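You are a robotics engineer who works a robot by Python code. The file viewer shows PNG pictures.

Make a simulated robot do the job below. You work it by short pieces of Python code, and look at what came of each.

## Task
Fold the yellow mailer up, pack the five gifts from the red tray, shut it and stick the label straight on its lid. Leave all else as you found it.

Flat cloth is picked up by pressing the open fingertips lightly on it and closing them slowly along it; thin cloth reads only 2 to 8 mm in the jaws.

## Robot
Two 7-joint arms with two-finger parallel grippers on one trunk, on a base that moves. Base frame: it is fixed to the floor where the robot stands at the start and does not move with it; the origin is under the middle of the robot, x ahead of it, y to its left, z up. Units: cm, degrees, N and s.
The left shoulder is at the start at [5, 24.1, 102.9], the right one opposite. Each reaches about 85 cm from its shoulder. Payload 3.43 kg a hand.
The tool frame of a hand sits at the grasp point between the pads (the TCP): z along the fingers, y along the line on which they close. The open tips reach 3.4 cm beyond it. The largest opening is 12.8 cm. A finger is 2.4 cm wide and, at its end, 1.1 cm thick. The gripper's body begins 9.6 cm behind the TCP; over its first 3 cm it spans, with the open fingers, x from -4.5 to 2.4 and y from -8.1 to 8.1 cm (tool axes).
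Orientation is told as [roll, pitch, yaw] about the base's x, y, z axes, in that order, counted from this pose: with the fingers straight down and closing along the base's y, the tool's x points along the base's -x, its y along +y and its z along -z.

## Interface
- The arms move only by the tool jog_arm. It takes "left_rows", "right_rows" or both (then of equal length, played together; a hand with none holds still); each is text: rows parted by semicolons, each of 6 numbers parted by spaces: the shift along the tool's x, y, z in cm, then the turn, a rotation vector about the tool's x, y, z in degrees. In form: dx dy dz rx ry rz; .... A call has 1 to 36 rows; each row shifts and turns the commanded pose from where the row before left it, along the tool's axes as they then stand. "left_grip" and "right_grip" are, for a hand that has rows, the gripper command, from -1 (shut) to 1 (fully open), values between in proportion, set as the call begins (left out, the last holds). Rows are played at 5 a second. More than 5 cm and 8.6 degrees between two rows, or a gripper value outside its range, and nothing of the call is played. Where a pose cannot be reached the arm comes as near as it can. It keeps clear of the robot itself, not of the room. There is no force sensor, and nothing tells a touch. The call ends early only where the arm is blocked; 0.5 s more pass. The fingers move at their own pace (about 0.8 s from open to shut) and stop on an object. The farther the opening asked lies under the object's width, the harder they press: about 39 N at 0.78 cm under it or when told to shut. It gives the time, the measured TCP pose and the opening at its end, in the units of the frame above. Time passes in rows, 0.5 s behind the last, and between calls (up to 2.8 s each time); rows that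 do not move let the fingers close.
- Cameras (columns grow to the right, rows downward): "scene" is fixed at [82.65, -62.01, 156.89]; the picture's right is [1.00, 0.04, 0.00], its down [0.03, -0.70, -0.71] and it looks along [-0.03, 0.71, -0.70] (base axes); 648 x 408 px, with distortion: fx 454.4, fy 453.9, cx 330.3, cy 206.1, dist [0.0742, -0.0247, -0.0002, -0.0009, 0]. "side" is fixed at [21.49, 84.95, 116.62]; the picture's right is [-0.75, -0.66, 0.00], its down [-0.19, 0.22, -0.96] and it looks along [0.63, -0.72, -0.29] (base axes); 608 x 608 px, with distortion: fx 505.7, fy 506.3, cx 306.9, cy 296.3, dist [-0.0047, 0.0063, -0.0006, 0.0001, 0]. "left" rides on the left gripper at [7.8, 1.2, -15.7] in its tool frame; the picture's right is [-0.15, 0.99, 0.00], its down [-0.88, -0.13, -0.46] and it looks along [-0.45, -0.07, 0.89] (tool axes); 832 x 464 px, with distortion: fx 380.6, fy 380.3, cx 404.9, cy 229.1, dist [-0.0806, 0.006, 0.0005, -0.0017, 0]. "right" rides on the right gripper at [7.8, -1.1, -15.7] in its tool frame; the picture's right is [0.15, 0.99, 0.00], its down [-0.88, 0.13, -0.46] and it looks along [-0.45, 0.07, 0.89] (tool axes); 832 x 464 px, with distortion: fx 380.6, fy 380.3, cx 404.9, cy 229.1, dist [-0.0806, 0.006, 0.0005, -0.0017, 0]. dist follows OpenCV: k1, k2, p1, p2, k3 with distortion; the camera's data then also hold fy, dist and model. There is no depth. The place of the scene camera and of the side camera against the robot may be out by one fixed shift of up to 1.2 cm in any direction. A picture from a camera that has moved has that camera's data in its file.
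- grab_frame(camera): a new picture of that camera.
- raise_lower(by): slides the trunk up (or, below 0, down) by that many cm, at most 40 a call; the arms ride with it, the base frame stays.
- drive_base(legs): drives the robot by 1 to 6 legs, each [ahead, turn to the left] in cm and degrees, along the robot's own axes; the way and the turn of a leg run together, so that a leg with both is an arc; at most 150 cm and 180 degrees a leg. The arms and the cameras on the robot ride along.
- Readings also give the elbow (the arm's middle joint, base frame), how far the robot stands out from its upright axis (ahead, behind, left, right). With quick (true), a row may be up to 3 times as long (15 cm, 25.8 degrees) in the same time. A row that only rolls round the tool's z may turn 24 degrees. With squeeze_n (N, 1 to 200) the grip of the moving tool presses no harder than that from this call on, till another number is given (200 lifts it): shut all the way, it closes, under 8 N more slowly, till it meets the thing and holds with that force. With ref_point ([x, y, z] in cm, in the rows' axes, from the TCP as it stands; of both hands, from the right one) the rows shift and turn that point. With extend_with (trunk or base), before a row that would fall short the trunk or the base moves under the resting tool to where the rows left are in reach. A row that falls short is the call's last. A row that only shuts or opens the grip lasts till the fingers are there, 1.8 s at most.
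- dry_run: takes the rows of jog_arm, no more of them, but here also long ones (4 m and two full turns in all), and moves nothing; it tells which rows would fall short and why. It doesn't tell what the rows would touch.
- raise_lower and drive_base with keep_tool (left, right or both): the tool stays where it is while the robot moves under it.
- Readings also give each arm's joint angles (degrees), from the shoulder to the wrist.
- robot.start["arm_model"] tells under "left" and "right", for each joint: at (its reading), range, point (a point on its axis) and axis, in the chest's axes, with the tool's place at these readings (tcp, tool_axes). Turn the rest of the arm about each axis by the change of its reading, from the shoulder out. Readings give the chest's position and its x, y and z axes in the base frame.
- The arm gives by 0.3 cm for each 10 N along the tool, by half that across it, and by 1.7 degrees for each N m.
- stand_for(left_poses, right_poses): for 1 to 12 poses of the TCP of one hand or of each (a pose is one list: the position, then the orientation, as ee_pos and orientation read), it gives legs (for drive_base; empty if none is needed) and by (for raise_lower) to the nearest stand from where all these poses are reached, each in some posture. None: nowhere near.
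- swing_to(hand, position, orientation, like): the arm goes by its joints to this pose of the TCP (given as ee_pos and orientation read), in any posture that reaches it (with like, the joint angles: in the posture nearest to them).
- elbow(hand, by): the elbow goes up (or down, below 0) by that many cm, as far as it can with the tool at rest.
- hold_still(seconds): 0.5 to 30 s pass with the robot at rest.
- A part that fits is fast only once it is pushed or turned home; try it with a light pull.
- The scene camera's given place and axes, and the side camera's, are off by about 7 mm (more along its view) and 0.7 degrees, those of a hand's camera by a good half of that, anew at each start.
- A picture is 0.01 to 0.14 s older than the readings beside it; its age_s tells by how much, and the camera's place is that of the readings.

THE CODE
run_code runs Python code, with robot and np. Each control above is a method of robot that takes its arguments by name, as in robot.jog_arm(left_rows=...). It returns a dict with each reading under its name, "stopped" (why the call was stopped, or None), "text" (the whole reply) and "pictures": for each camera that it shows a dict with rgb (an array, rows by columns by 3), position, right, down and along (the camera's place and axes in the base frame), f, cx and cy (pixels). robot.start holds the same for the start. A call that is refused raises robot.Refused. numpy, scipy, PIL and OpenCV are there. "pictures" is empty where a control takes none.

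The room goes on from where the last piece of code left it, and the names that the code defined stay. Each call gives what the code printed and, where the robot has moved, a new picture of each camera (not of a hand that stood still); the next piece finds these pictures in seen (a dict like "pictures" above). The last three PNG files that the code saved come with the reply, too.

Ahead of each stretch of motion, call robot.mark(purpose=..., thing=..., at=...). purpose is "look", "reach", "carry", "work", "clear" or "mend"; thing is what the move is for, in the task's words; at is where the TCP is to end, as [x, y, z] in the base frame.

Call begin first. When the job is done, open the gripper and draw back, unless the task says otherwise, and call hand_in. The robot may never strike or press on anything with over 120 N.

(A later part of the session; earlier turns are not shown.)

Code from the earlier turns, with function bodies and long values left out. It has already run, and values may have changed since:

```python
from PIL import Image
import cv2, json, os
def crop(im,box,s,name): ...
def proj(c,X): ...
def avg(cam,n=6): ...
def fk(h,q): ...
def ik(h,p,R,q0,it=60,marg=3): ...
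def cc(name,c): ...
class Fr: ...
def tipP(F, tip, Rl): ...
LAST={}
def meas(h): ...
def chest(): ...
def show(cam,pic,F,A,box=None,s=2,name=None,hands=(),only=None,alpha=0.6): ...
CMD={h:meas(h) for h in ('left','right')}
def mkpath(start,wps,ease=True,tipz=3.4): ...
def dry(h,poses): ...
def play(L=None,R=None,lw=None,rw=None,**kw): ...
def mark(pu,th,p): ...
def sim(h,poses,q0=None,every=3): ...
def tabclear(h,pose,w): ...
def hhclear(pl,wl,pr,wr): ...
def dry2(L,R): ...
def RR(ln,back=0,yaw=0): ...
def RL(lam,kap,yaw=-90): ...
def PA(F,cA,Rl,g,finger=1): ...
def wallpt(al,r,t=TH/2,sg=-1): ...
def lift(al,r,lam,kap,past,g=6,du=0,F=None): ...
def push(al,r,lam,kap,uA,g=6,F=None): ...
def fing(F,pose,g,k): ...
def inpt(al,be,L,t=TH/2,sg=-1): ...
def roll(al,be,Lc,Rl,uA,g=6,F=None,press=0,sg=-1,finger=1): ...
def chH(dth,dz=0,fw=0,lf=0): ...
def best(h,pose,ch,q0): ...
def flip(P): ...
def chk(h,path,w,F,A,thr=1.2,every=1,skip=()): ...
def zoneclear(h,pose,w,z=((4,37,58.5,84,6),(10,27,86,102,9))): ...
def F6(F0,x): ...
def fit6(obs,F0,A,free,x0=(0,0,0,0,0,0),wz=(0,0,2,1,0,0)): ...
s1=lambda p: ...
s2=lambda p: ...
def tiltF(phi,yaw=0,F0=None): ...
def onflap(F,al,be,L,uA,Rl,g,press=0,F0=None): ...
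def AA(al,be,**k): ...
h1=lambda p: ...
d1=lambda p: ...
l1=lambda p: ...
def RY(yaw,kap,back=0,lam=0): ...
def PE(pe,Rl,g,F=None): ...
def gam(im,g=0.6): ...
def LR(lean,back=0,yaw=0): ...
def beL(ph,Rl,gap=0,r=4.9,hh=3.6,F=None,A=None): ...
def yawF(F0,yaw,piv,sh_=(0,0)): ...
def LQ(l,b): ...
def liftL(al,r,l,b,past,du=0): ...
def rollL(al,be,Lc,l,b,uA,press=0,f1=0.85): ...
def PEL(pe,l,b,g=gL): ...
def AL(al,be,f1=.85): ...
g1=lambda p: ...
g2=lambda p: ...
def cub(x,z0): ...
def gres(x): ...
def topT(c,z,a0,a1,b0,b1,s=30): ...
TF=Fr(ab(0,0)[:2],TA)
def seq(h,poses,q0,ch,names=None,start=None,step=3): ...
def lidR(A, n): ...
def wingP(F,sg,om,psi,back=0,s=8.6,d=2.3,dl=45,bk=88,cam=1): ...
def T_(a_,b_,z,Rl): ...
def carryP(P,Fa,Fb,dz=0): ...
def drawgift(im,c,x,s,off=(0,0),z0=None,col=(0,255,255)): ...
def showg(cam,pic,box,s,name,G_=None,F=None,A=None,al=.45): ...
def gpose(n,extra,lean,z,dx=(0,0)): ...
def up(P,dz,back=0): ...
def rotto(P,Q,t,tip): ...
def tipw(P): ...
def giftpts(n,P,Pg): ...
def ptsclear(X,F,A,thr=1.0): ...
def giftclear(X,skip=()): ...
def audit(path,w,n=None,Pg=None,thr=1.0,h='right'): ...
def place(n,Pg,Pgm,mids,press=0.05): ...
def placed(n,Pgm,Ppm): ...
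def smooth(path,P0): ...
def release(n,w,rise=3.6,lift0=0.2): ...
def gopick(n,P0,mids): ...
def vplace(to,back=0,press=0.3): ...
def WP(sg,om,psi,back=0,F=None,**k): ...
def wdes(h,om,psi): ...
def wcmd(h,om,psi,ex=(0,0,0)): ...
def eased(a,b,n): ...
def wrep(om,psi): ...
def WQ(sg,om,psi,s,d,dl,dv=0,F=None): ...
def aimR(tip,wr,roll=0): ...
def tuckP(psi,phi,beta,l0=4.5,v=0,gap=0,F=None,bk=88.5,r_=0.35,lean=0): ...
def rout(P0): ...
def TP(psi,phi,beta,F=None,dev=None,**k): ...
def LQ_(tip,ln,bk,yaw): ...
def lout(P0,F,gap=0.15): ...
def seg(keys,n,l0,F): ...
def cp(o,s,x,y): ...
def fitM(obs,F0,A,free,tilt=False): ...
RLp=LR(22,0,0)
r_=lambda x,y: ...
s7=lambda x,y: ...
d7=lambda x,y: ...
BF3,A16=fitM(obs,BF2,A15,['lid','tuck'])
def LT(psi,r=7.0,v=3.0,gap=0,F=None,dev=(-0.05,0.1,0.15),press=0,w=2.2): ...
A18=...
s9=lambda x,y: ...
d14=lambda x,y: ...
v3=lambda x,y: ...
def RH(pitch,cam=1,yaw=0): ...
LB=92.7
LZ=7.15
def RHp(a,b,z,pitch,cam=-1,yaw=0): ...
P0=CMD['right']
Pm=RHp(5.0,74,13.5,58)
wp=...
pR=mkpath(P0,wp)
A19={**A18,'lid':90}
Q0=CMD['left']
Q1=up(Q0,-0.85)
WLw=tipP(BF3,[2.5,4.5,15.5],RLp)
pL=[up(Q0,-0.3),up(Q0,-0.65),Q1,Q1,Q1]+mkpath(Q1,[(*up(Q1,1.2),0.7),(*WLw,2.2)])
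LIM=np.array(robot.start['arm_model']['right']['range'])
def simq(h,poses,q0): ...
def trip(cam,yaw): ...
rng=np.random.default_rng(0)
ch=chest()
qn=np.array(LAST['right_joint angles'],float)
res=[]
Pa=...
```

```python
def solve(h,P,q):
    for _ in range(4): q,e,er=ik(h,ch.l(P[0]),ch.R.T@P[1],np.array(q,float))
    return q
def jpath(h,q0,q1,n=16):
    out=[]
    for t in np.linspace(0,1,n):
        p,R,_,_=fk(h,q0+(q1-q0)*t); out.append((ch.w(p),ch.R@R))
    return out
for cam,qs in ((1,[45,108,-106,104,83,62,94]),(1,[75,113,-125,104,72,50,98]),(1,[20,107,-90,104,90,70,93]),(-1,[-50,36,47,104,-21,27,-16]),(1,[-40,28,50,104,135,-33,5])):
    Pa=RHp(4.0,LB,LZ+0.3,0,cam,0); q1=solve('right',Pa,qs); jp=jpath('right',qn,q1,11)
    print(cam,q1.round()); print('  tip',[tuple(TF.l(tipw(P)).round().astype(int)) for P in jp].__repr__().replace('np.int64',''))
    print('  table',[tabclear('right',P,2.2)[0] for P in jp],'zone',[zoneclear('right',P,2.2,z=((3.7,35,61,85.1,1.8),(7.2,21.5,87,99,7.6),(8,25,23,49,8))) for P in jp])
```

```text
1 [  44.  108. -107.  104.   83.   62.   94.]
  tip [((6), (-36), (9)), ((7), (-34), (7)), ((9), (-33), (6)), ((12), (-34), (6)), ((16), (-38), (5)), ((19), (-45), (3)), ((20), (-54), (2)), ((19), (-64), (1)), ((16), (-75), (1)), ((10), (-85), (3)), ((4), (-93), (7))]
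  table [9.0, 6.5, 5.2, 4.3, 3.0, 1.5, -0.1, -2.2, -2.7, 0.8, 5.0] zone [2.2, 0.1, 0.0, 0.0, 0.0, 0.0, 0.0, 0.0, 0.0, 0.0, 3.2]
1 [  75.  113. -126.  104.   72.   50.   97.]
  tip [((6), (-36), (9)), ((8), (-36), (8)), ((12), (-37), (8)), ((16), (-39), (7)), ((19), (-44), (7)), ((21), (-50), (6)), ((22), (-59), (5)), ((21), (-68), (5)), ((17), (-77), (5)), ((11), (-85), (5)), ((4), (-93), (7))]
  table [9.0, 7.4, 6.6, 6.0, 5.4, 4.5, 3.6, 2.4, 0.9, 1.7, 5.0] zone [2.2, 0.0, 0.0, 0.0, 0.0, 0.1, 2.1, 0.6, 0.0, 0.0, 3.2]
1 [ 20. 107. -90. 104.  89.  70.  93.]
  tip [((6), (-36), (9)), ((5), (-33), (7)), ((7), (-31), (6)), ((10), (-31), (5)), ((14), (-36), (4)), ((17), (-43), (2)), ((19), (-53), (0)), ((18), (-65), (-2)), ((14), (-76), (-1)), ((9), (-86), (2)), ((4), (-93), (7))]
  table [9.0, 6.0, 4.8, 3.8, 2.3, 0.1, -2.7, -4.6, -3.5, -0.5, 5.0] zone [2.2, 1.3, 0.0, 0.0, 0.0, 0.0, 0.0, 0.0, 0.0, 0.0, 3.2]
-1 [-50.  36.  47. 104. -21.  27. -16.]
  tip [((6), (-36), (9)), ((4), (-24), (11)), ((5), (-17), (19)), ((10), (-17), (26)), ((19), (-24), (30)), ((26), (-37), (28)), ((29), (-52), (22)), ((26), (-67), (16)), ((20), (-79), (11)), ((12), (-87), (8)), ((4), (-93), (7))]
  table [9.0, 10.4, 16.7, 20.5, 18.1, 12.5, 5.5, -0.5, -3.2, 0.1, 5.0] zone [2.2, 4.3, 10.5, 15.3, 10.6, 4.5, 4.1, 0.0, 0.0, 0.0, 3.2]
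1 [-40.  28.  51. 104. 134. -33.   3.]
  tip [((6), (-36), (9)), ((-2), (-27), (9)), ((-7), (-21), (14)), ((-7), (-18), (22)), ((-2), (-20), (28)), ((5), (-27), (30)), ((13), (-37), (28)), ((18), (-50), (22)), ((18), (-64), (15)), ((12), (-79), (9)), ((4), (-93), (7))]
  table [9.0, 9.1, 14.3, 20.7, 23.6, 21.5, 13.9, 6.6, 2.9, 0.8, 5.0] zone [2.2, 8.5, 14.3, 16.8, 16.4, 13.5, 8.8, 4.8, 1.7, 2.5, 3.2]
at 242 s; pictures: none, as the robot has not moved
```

```python
def simq(h,poses,q0,ch=None):
    ch=ch or chest(); q=np.array(q0,float); Q=[]; E=[]
    for p,R in poses:
        q,e,er=ik(h,ch.l(p),ch.R.T@R,q); Q.append(q.copy()); E.append(e)
    return np.array(Q),np.array(E)
p1,p2=trip(1,0); Q,E=simq('right',p1+p2,qn)
for i in range(0,len(Q),2): print(i,TF.l(tipw((p1+p2)[i])).round(),Q[i].round())
print(len(p1),len(p2)); dry('right',p1); dry('right',p1+p2)
c0=chest()
for back in (8,14):
    c1=Fr(c0.w([-back,0,0])[:2],c0.th,c0.c[2])
    for cam in (1,-1):
        p1,p2=trip(cam,0); q_=solve('right',(CMD['right'][0]+c0.R@[back,0,0],CMD['right'][1]),qn); Q,E=simq('right',p1+p2,q_,c1); mg=np.minimum(Q-LIM[:,0],LIM[:,1]-Q).min(0)
        print(back,cam,'margins',mg.round(),'err',E.max().round(1),'maxstep',np.abs(np.diff(Q,axis=0)).max().round(),'q pinch',Q[len(p1)+1].round(),'q box',Q[-3].round())
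```

```text
0 [  5. -38.  10.] [ 122.   17. -109.  120.   90.  -71.  103.]
2 [  5. -43.  12.] [ 126.   30. -109.  128.   90.  -72.  111.]
4 [  6. -50.  12.] [ 128.   45. -113.  134.   87.  -72.  119.]
6 [  6. -56.  12.] [ 131.   61. -116.  138.   84.  -73.  123.]
8 [  6. -63.  13.] [ 134.   77. -119.  138.   82.  -76.  125.]
10 [  7. -70.  13.] [ 136.   89. -119.  134.   81.  -79.  125.]
12 [  7. -76.  13.] [ 137.  106. -117.  133.   75.  -78.  120.]
14 [  5. -83.  12.] [ 135.  131. -117.  134.   70.  -62.   96.]
16 [  4. -89.  10.] [ 129.  144. -119.  123.   88.  -37.   63.]
18 [  4. -92.   8.] [ 127.  144. -131.  107.  152.  -24.   -7.]
20 [  5. -93.   7.] [ 134.  144. -135.  102.  156.  -26.  -14.]
22 [  8. -93.   7.] [ 137.  140. -139.  100.  156.  -23.  -13.]
24 [  9. -93.  11.] [ 133.  136. -135.  104.  157.  -19.   -9.]
26 [ 11. -86.  11.] [ 131.  135. -140.  117.  155.   -4.   -8.]
28 [ 13. -78.  12.] [ 114.  112. -143.  127.  123.   28.   35.]
30 [ 16. -71.  12.] [ 108.   92. -144.  134.  137.   51.   29.]
32 [ 16. -63.  12.] [ 103.   69. -142.  139.  147.   75.   29.]
34 [ 16. -55.  12.] [  96.   49. -133.  140.  158.   93.   28.]
36 [ 15. -47.  12.] [  75.   37. -109.  136.  160.  102.   12.]
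38 [ 13. -40.  12.] [  67.   21. -101.  130.  161.  112.    4.]
40 [ 12. -37.   9.] [ 59.  16. -99. 125. 155. 111.  -0.]
42 [  9. -37.  10.] [ 46.  15. -91. 130. 145. 112. -14.]
21 23
every row is in reach
every row is in reach
8 1 margins [ 3.  3.  3.  3. 39. 45. 46.] err 28.4 maxstep 37.0 q pinch [ 163.  144. -144.   92.  116.  -28.   15.] q box [ 167.  144. -144.  141.   85.  -67.   80.]
8 -1 margins [ 3.  3.  3.  3. 41. 44.  3.] err 28.4 maxstep 33.0 q pinch [ 163.  144. -144.   92.  116.  -28. -165.] q box [ 167.  144. -144.  141.   85.  -67. -100.]
14 1 margins [40. 36.  3. 31.  3. 24. 48.] err 0.0 maxstep 34.0 q pinch [  99.   83. -144.   84.   94.   45.   93.] q box [ 55.  18. -81. 107. 159.  86.  -7.]
14 -1 margins [41. 36.  3. 31.  3. 21.  3.] err 0.8 maxstep 30.0 q pinch [  99.   83. -144.   84.   94.   45.  -87.] q box [  68.   19.  -99.  106.  161.   89. -169.]
at 242 s; pictures: scene, side
```

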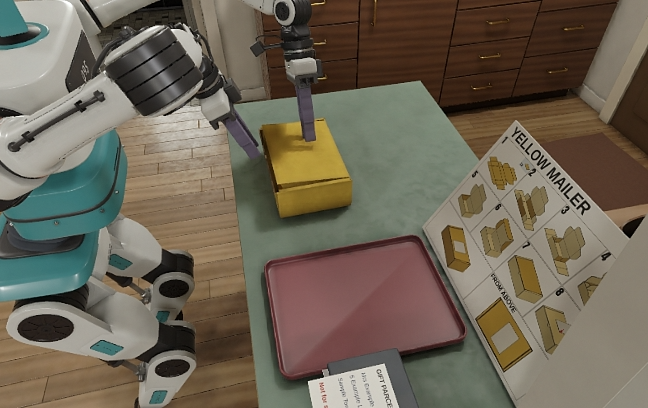

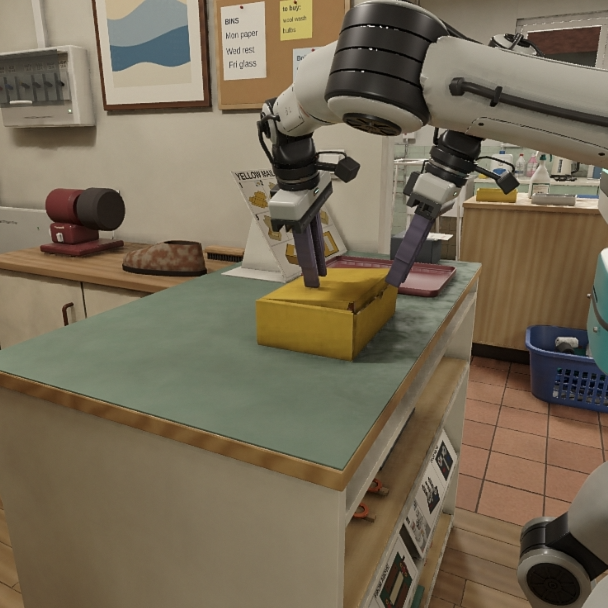

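```python
def RHp(a,b,z,pitch,cam=1,yaw=0): return tipP(TF,[a,-b,z],RH(pitch,cam,yaw))
P0=CMD['right']; Pa=RHp(5.4,LB,LZ-0.25,0); Pm=RHp(7.0,74,13.5,58)
wp=[(*rotto(P0,Pm,0.12,TF.w([5.0,-41,11.5])),3.0,8.3),(*Pm,4.0,8.3),(*RHp(4.5,88,10.5,24),3.5,8.0),(*RHp(4.0,LB,LZ+0.2,3),2.2,5.5),(*Pa,1.2)]
pR=mkpath(P0,wp); print(len(pR)); chk('right',pR,2.2,BF3,A19,1.5)
print(min(tabclear('right',P,2.2)[0] for P in pR),[zoneclear('right',P,2.2,z=((3.7,35,61,85.1,1.8),(7.2,21.5,87,99,7.6))) for P in pR][-10:], min(hhclear(pL[min(i,len(pL)-1)],2.2,P,2.2)[0] for i,P in enumerate(pR)))
if dry2(pL,pR):
    mark('work',"lid of the yellow mailer",Q1[0]); r=play(L=pL[:4],R=pR[:4])
    print(BF3.l(tipw(meas('left'))).round(2))
    Dw11=avg('side',8)[0]; Sw11=avg('scene',8)[0]
    show('scene',Sw11,BF3,A19,(240,80,370,230),7,'c2.png',alpha=0.3)
    show('side',Dw11,BF3,A19,(240,220,420,370),6,'c3.png',alpha=0.3);
```

```text
22
4.4 [9.9, 7.1, 4.6, 3.8, 3.5, 3.3, 3.2, 3.3, 2.4, 1.8] 6.4
every row is in reach
["left joints allow a turn about the tool's z of: [220.0, -140.0]", "right joints allow a turn about the tool's z of: [50.0, -280.0]"]
left meas [73.28 23.74 96.28] dev [-0.13  0.13  0.45] rot [ 0.09 -0.29 -0.07] w 2.19 q [ 104.   20. -106.   74.  120.  -66.   49.] elb [45.7, 48.08, 121.05]
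right meas [ 63.51   6.14 100.52] dev [ 0.14 -0.13  0.29] rot [ 0.97  0.36 -0.27] w 2.2 q [ 127.   39. -111.  132.   89.  -71.  115.] elb [57.49, -26.76, 129.08]
t 243.0 chest z 114.22
[1.67 2.35 7.83]
at 243 s; pictures: scene, right, left, side, c2.png, c3.png
```

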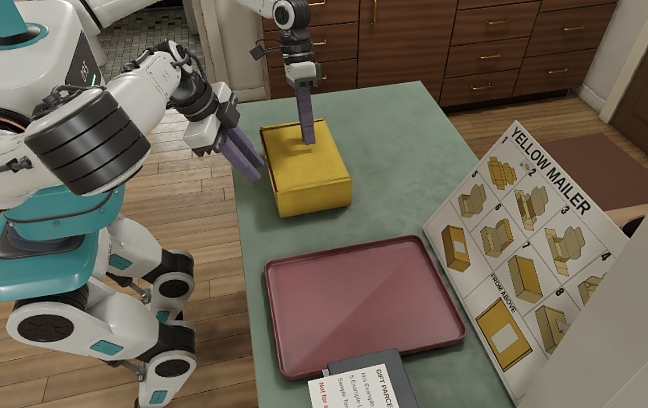

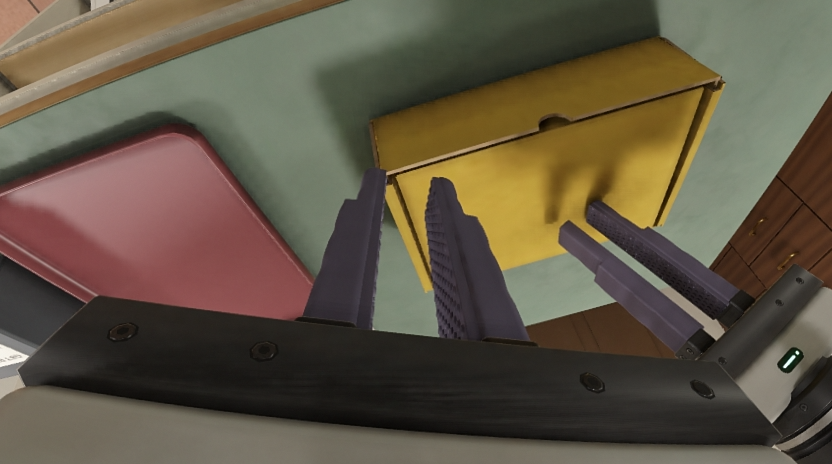

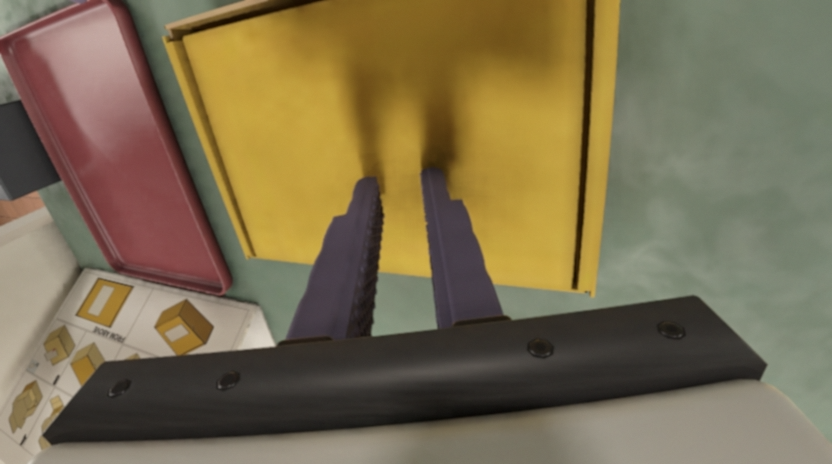

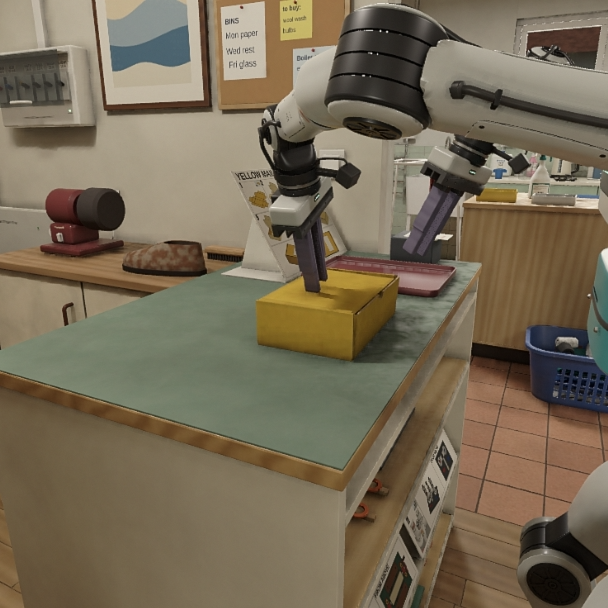

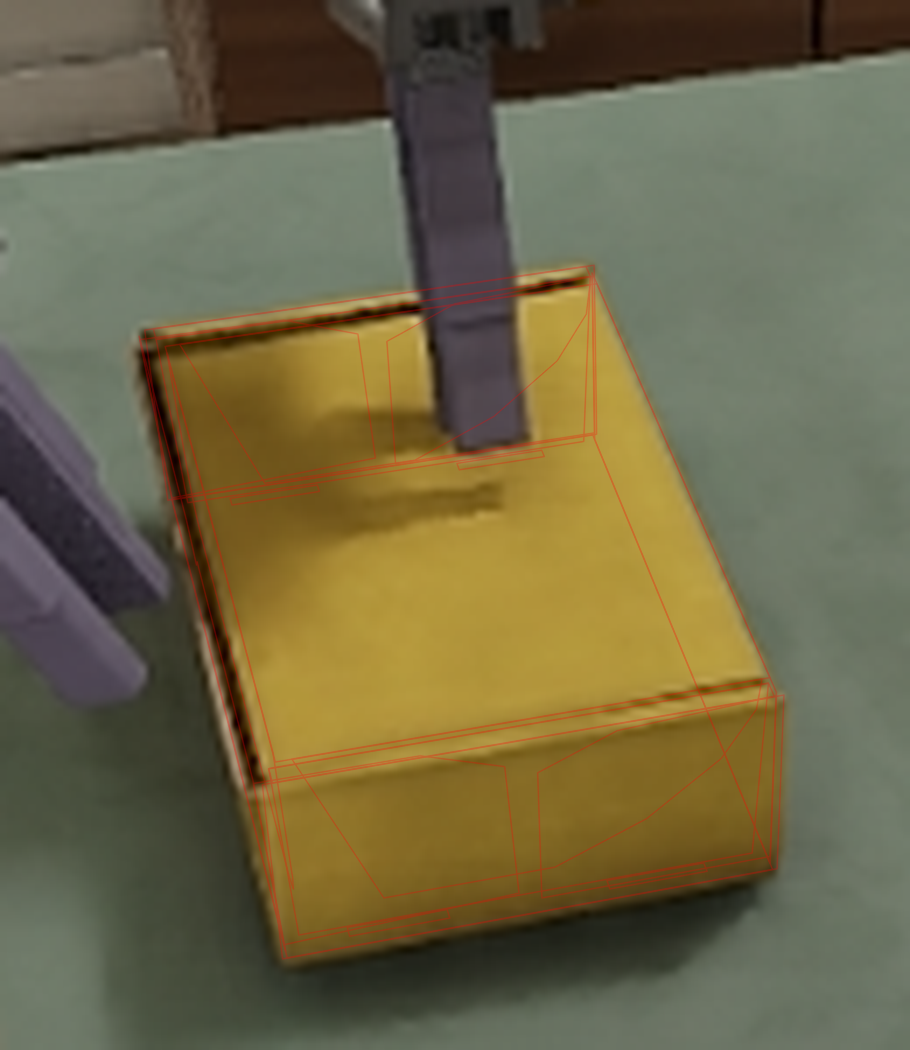

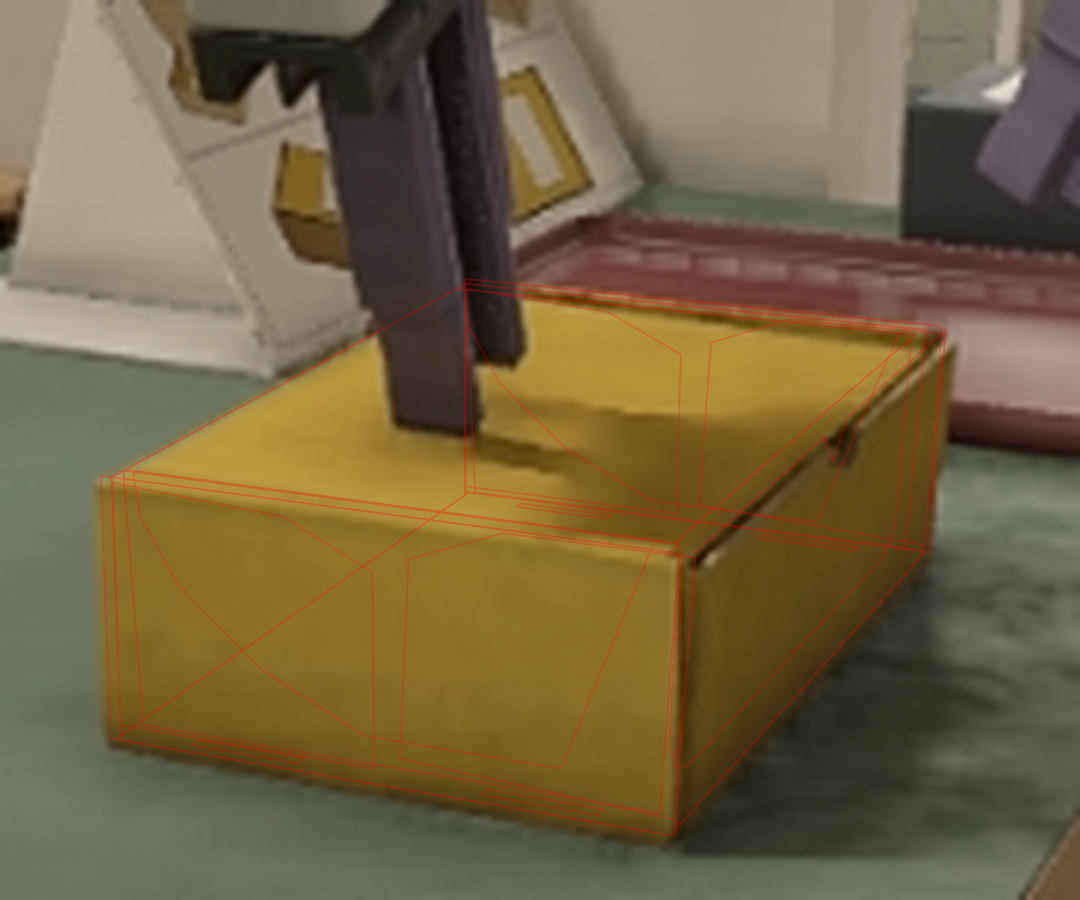

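```python
mark('reach',"label",Pa[0]); r=play(L=pL[5:],R=pR[4:])
print(TF.l(tipw(meas('right'))).round(2))
Dw12=avg('side',8)[0]; Sw12=avg('scene',8)[0]; Rw12=avg('right')[0]; Lw12=avg('left')[0]
show('scene',Sw12,BF3,A19,(240,80,370,230),7,'c2.png',alpha=0.25)
show('side',Dw12,BF3,A19,(240,220,420,370),6,'c3.png',alpha=0.25);
```

```text
["left joints allow a turn about the tool's z of: [220.0, -140.0]", "right joints allow a turn about the tool's z of: [190.0, -160.0]"]
left meas [ 73.34  26.16 104.12] dev [-0.12  0.12  0.17] rot [ 0.22 -0.04 -0.07] w 2.2 q [ 111.   21. -103.   70.  125.  -76.   46.] elb [44.16, 48.32, 124.06]
right meas [ 73.62 -38.46  92.06] dev [-0.24 -0.01 -0.14] rot [ 0.79  0.53 -0.4 ] w 2.2 q [ 136.  147. -134.  103.  148.  -28.   -7.] elb [21.92, -36.81, 95.16]
t 247.0 chest z 114.15
[  5.17 -92.67   6.74]
at 247 s; pictures: scene, right, left, side, c2.png, c3.png
```

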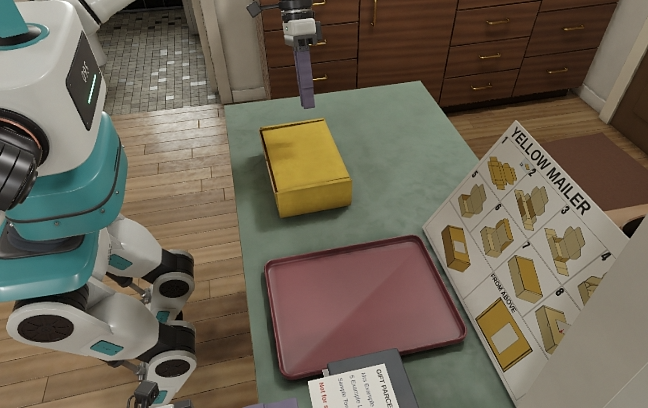

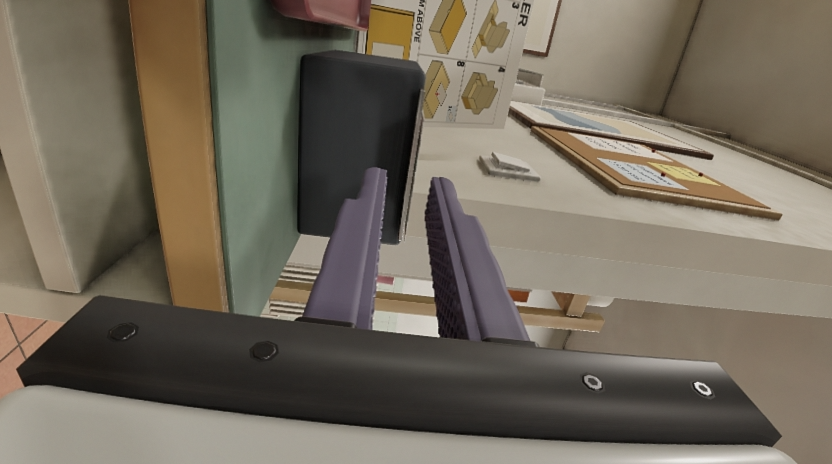

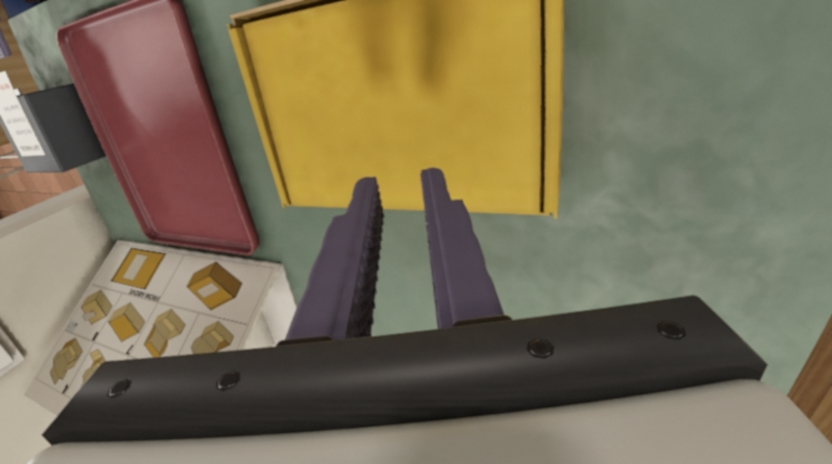

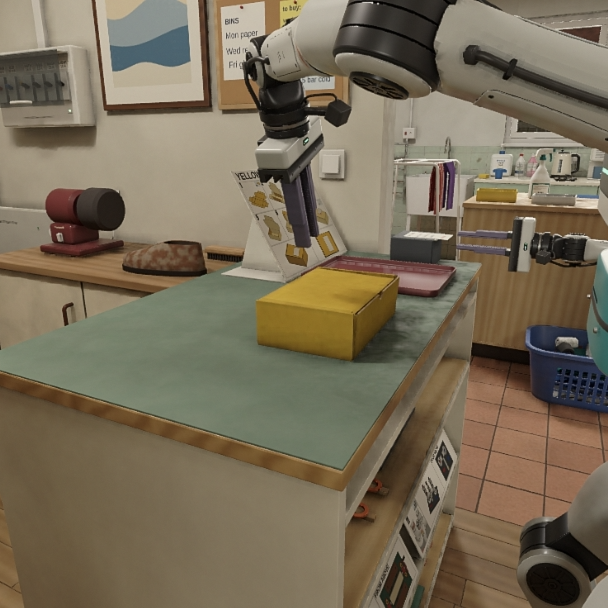

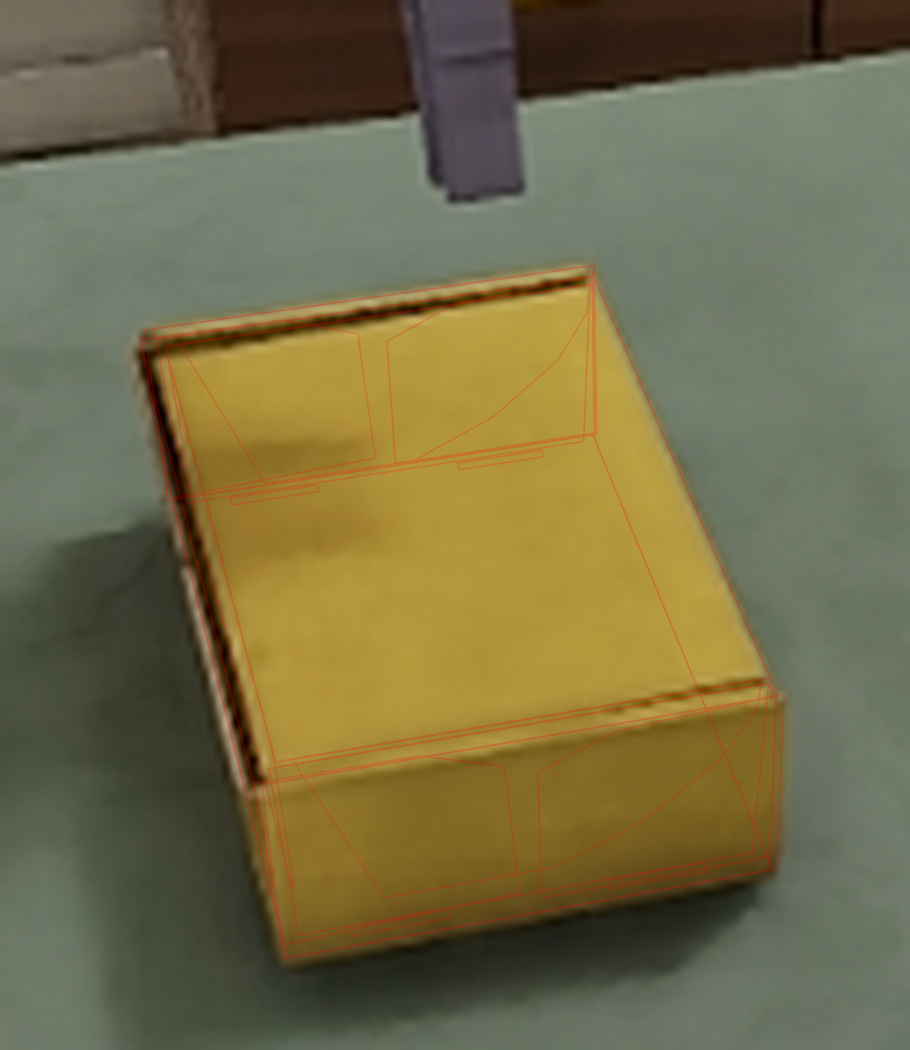

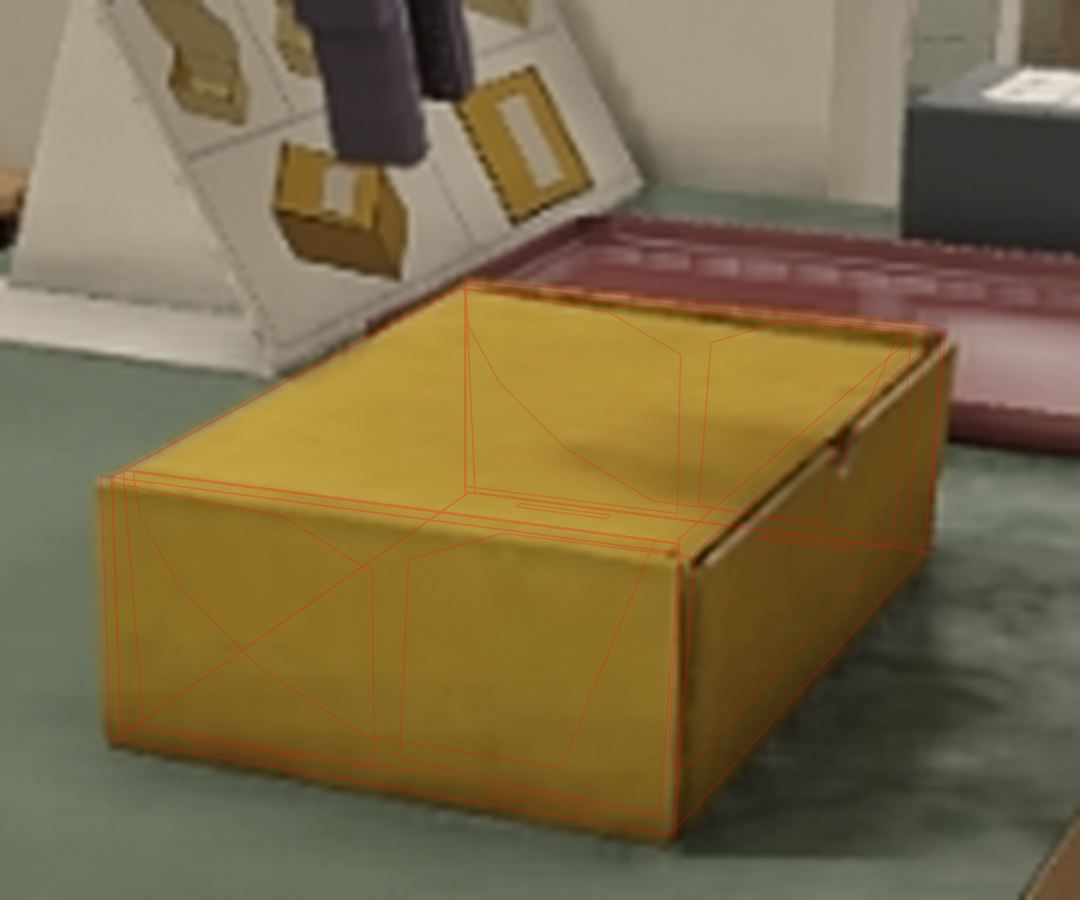

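```python
c=cc('right',Rw12); s=5.5; box=(370,60,470,260)
im=np.array(Image.fromarray(gam(Rw12['rgb'],0.75)).crop(box).resize((550,1100),Image.LANCZOS)); im2=im.copy()
def pl(im,c,pts,col,box,s,closed=True):
    q=(proj(c,np.array(pts))+.5-box[:2])*s-.5; cv2.polylines(im,[np.round(q*16).astype(np.int32)],closed,col,1,cv2.LINE_AA,4)
pl(im2,c,[TF.w([a,-b,7.15]) for a,b in ((7.2,88.85),(18.65,88.85),(18.65,96.6),(7.2,96.6))],(255,0,0),np.array(box),s)
Image.fromarray(np.hstack([im,im2])).save('c1.png')
crop(Dw12['rgb'],(385,210,535,280),8,'c2.png'); crop(Lw12['rgb'],(0,30,120,190),6,'c3.png')
```

```text
at 247 s; pictures: c1.png, c2.png, c3.png
```

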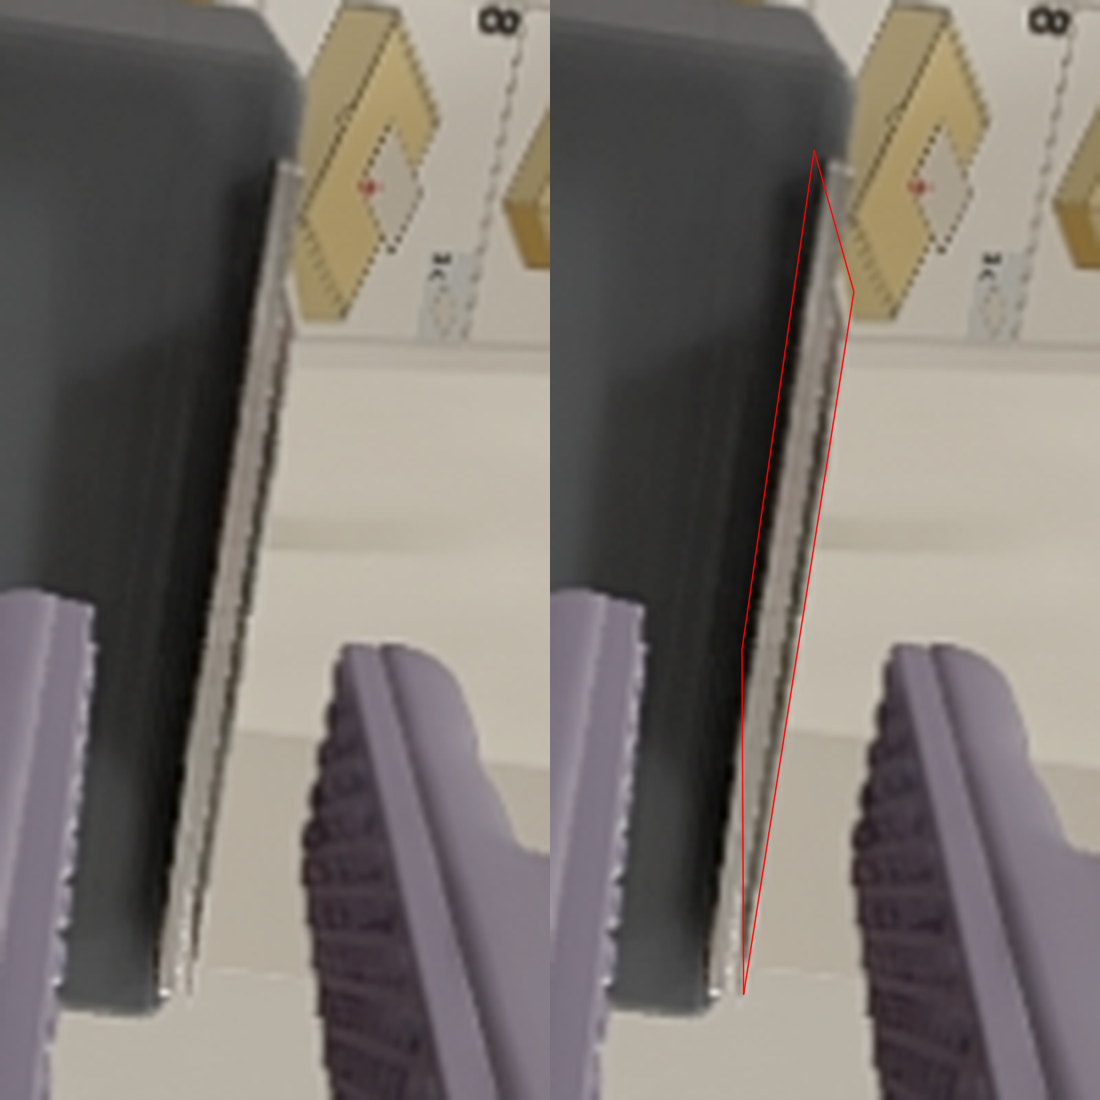

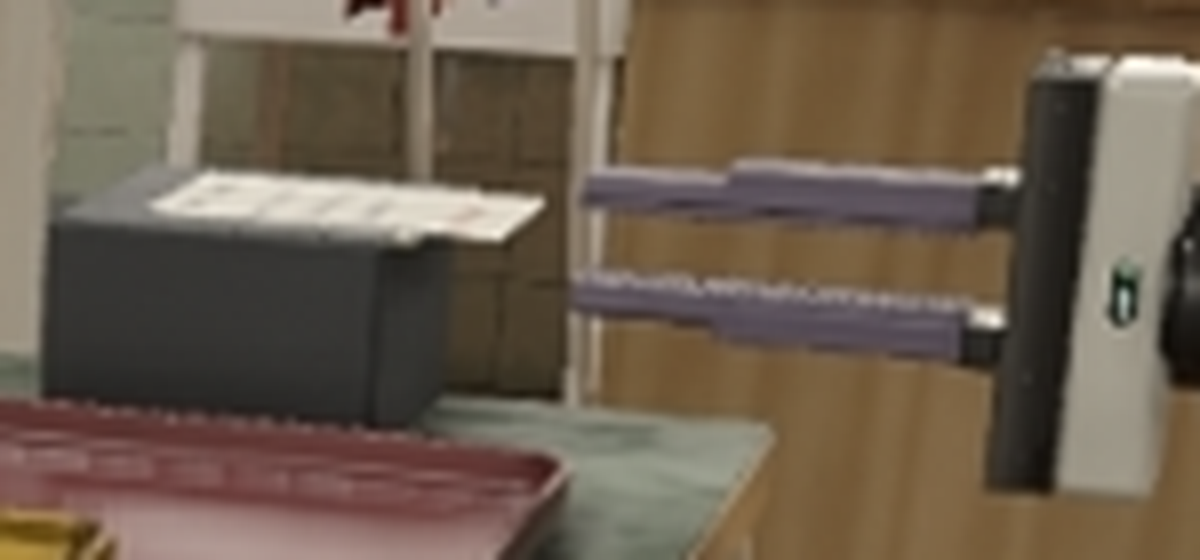

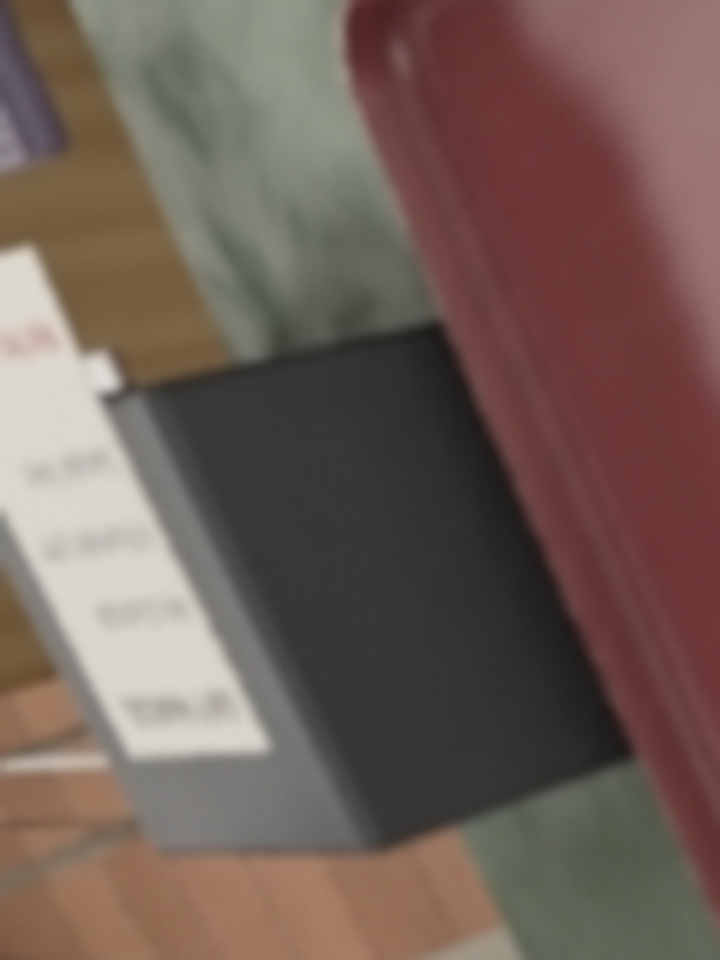

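```python
m=meas('right'); C=CMD['right']; dR=C[1]@m[1].T; dp=tipw(C)-tipw(m)
def fixR(P,dR=None,dp=None):
    R_=(DR if dR is None else dR)@P[1]; return (tipw(P)+(DP if dp is None else dp)-3.4*R_[:,2],R_)
DR,DP=dR,dp
Pb=fixR(RHp(8.95,LB,7.08,0)); p=mkpath(C,[(*fixR(RHp(6.8,LB,7.05,0)),1.3),(*Pb,1.0)])
rr=dry('right',p)
if rr['text'].startswith('every'):
    mark('reach','label',Pb[0]); r=play(R=p); print(TF.l(tipw(meas('right'))).round(2))
    Rw13=avg('right')[0]; crop(gam(Rw13['rgb'],0.75),(350,40,480,260),5,'c1.png'); crop(avg('side')[0]['rgb'],(385,210,535,280),8,'c2.png')
```

```text
every row is in reach
["right joints allow a turn about the tool's z of: [190.0, -170.0]"]
left meas [ 73.33  26.17 104.11] dev [-0.13  0.13  0.16] rot [ 0.22 -0.04 -0.07] w 2.2 q [ 111.   21. -103.   70.  125.  -76.   46.] elb [44.16, 48.32, 124.06]
right meas [ 77.13 -37.49  92.31] dev [-0.38 -0.01 -0.21] rot [ 0.65  0.28 -0.3 ] w 2.2 q [ 141.  142. -138.  100.  146.  -25.   -6.] elb [25.07, -37.91, 94.52]
t 248.5 chest z 114.14
[  8.81 -92.65   7.02]
at 248 s; pictures: scene, right, side, c1.png, c2.png
```

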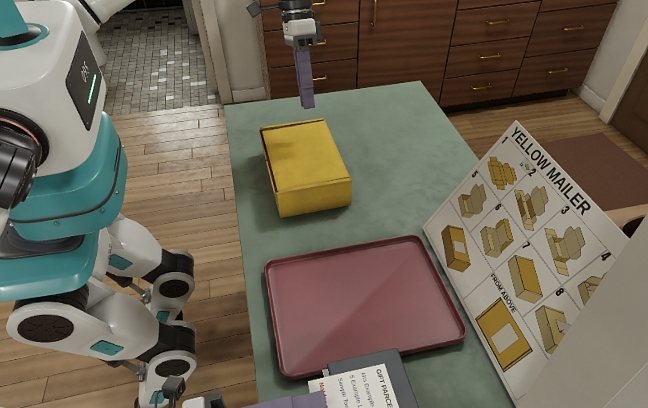

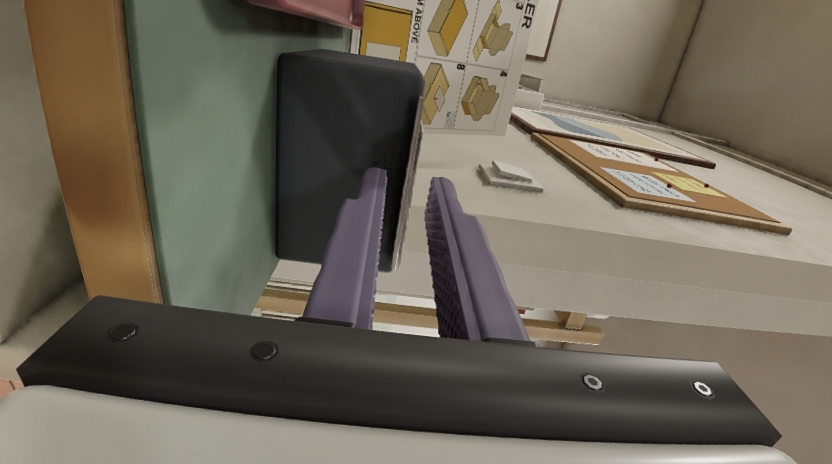

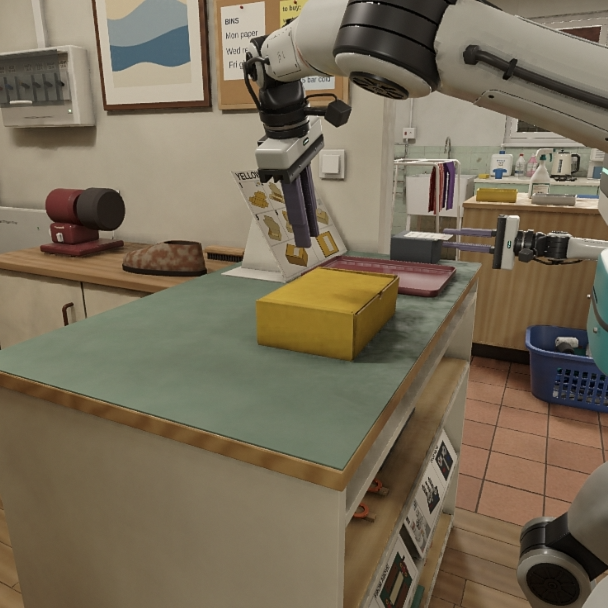

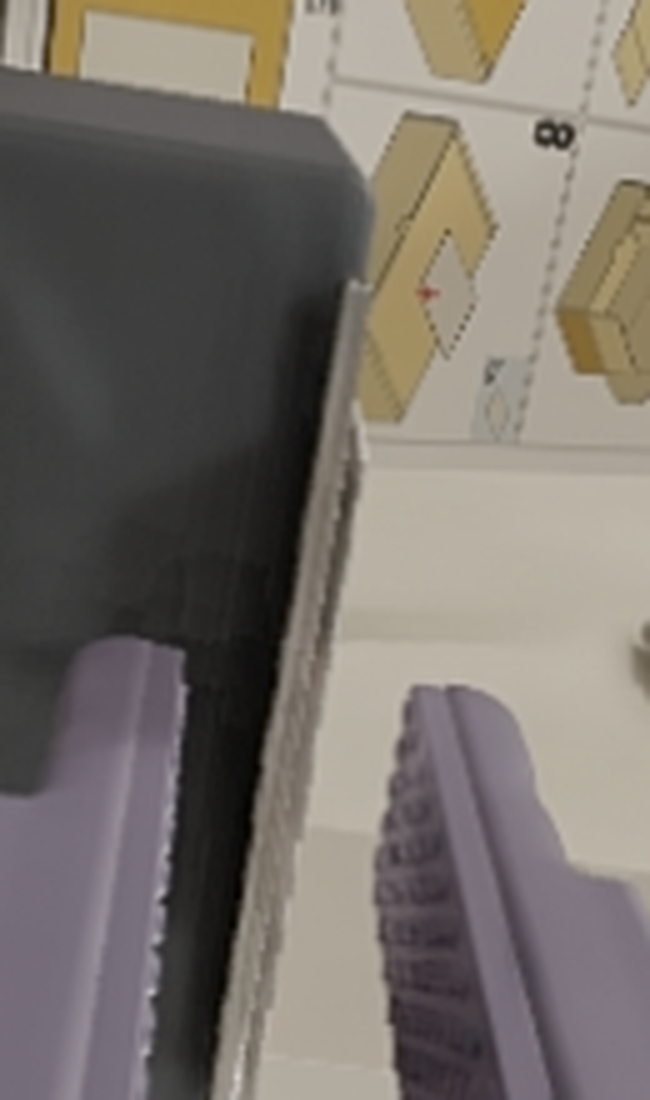

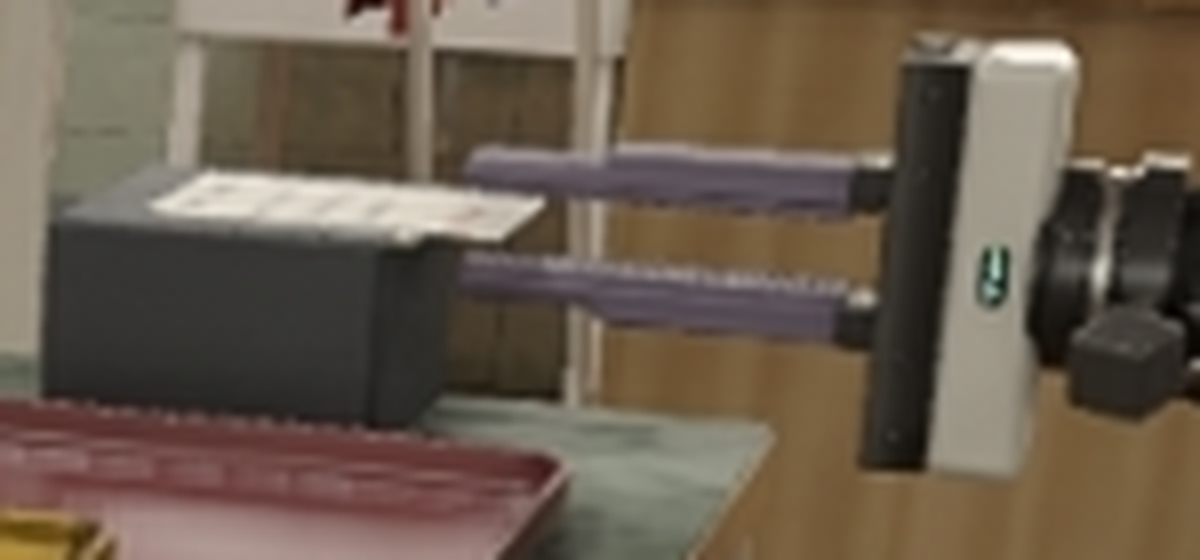

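```python
Pb=(Pb[0]+TF.R@np.array([0.22,0,0.12]),Pb[1])
r=play(R=[Pb]*4,rw=0); Pl0=meas('right'); print(TF.l(tipw(Pl0)).round(2))
Rw14=avg('right')[0]; Sw14=avg('scene',8)[0]
crop(gam(Rw14['rgb'],0.75),(350,40,480,260),5,'c1.png'); crop(Sw14['rgb'],(280,340,435,408),8,'c2.png')
```

```text
["right joints allow a turn about the tool's z of: [190.0, -170.0]"]
left meas [ 73.31  26.17 104.11] dev [-0.15  0.13  0.16] rot [ 0.03 -0.1   0.03] w 2.2 q [ 111.   21. -103.   70.  125.  -76.   46.] elb [44.16, 48.32, 124.06]
right meas [ 77.45 -37.45  92.53] dev [-0.27 -0.03 -0.11] rot [ 0.77  0.21 -0.3 ] w 0.05 q [ 141.  142. -138.  100.  146.  -24.   -6.] elb [24.96, -37.68, 94.84]
t 249.4 chest z 114.15
[  9.13 -92.7    7.25]
at 249 s; pictures: scene, right, side, c1.png, c2.png
```

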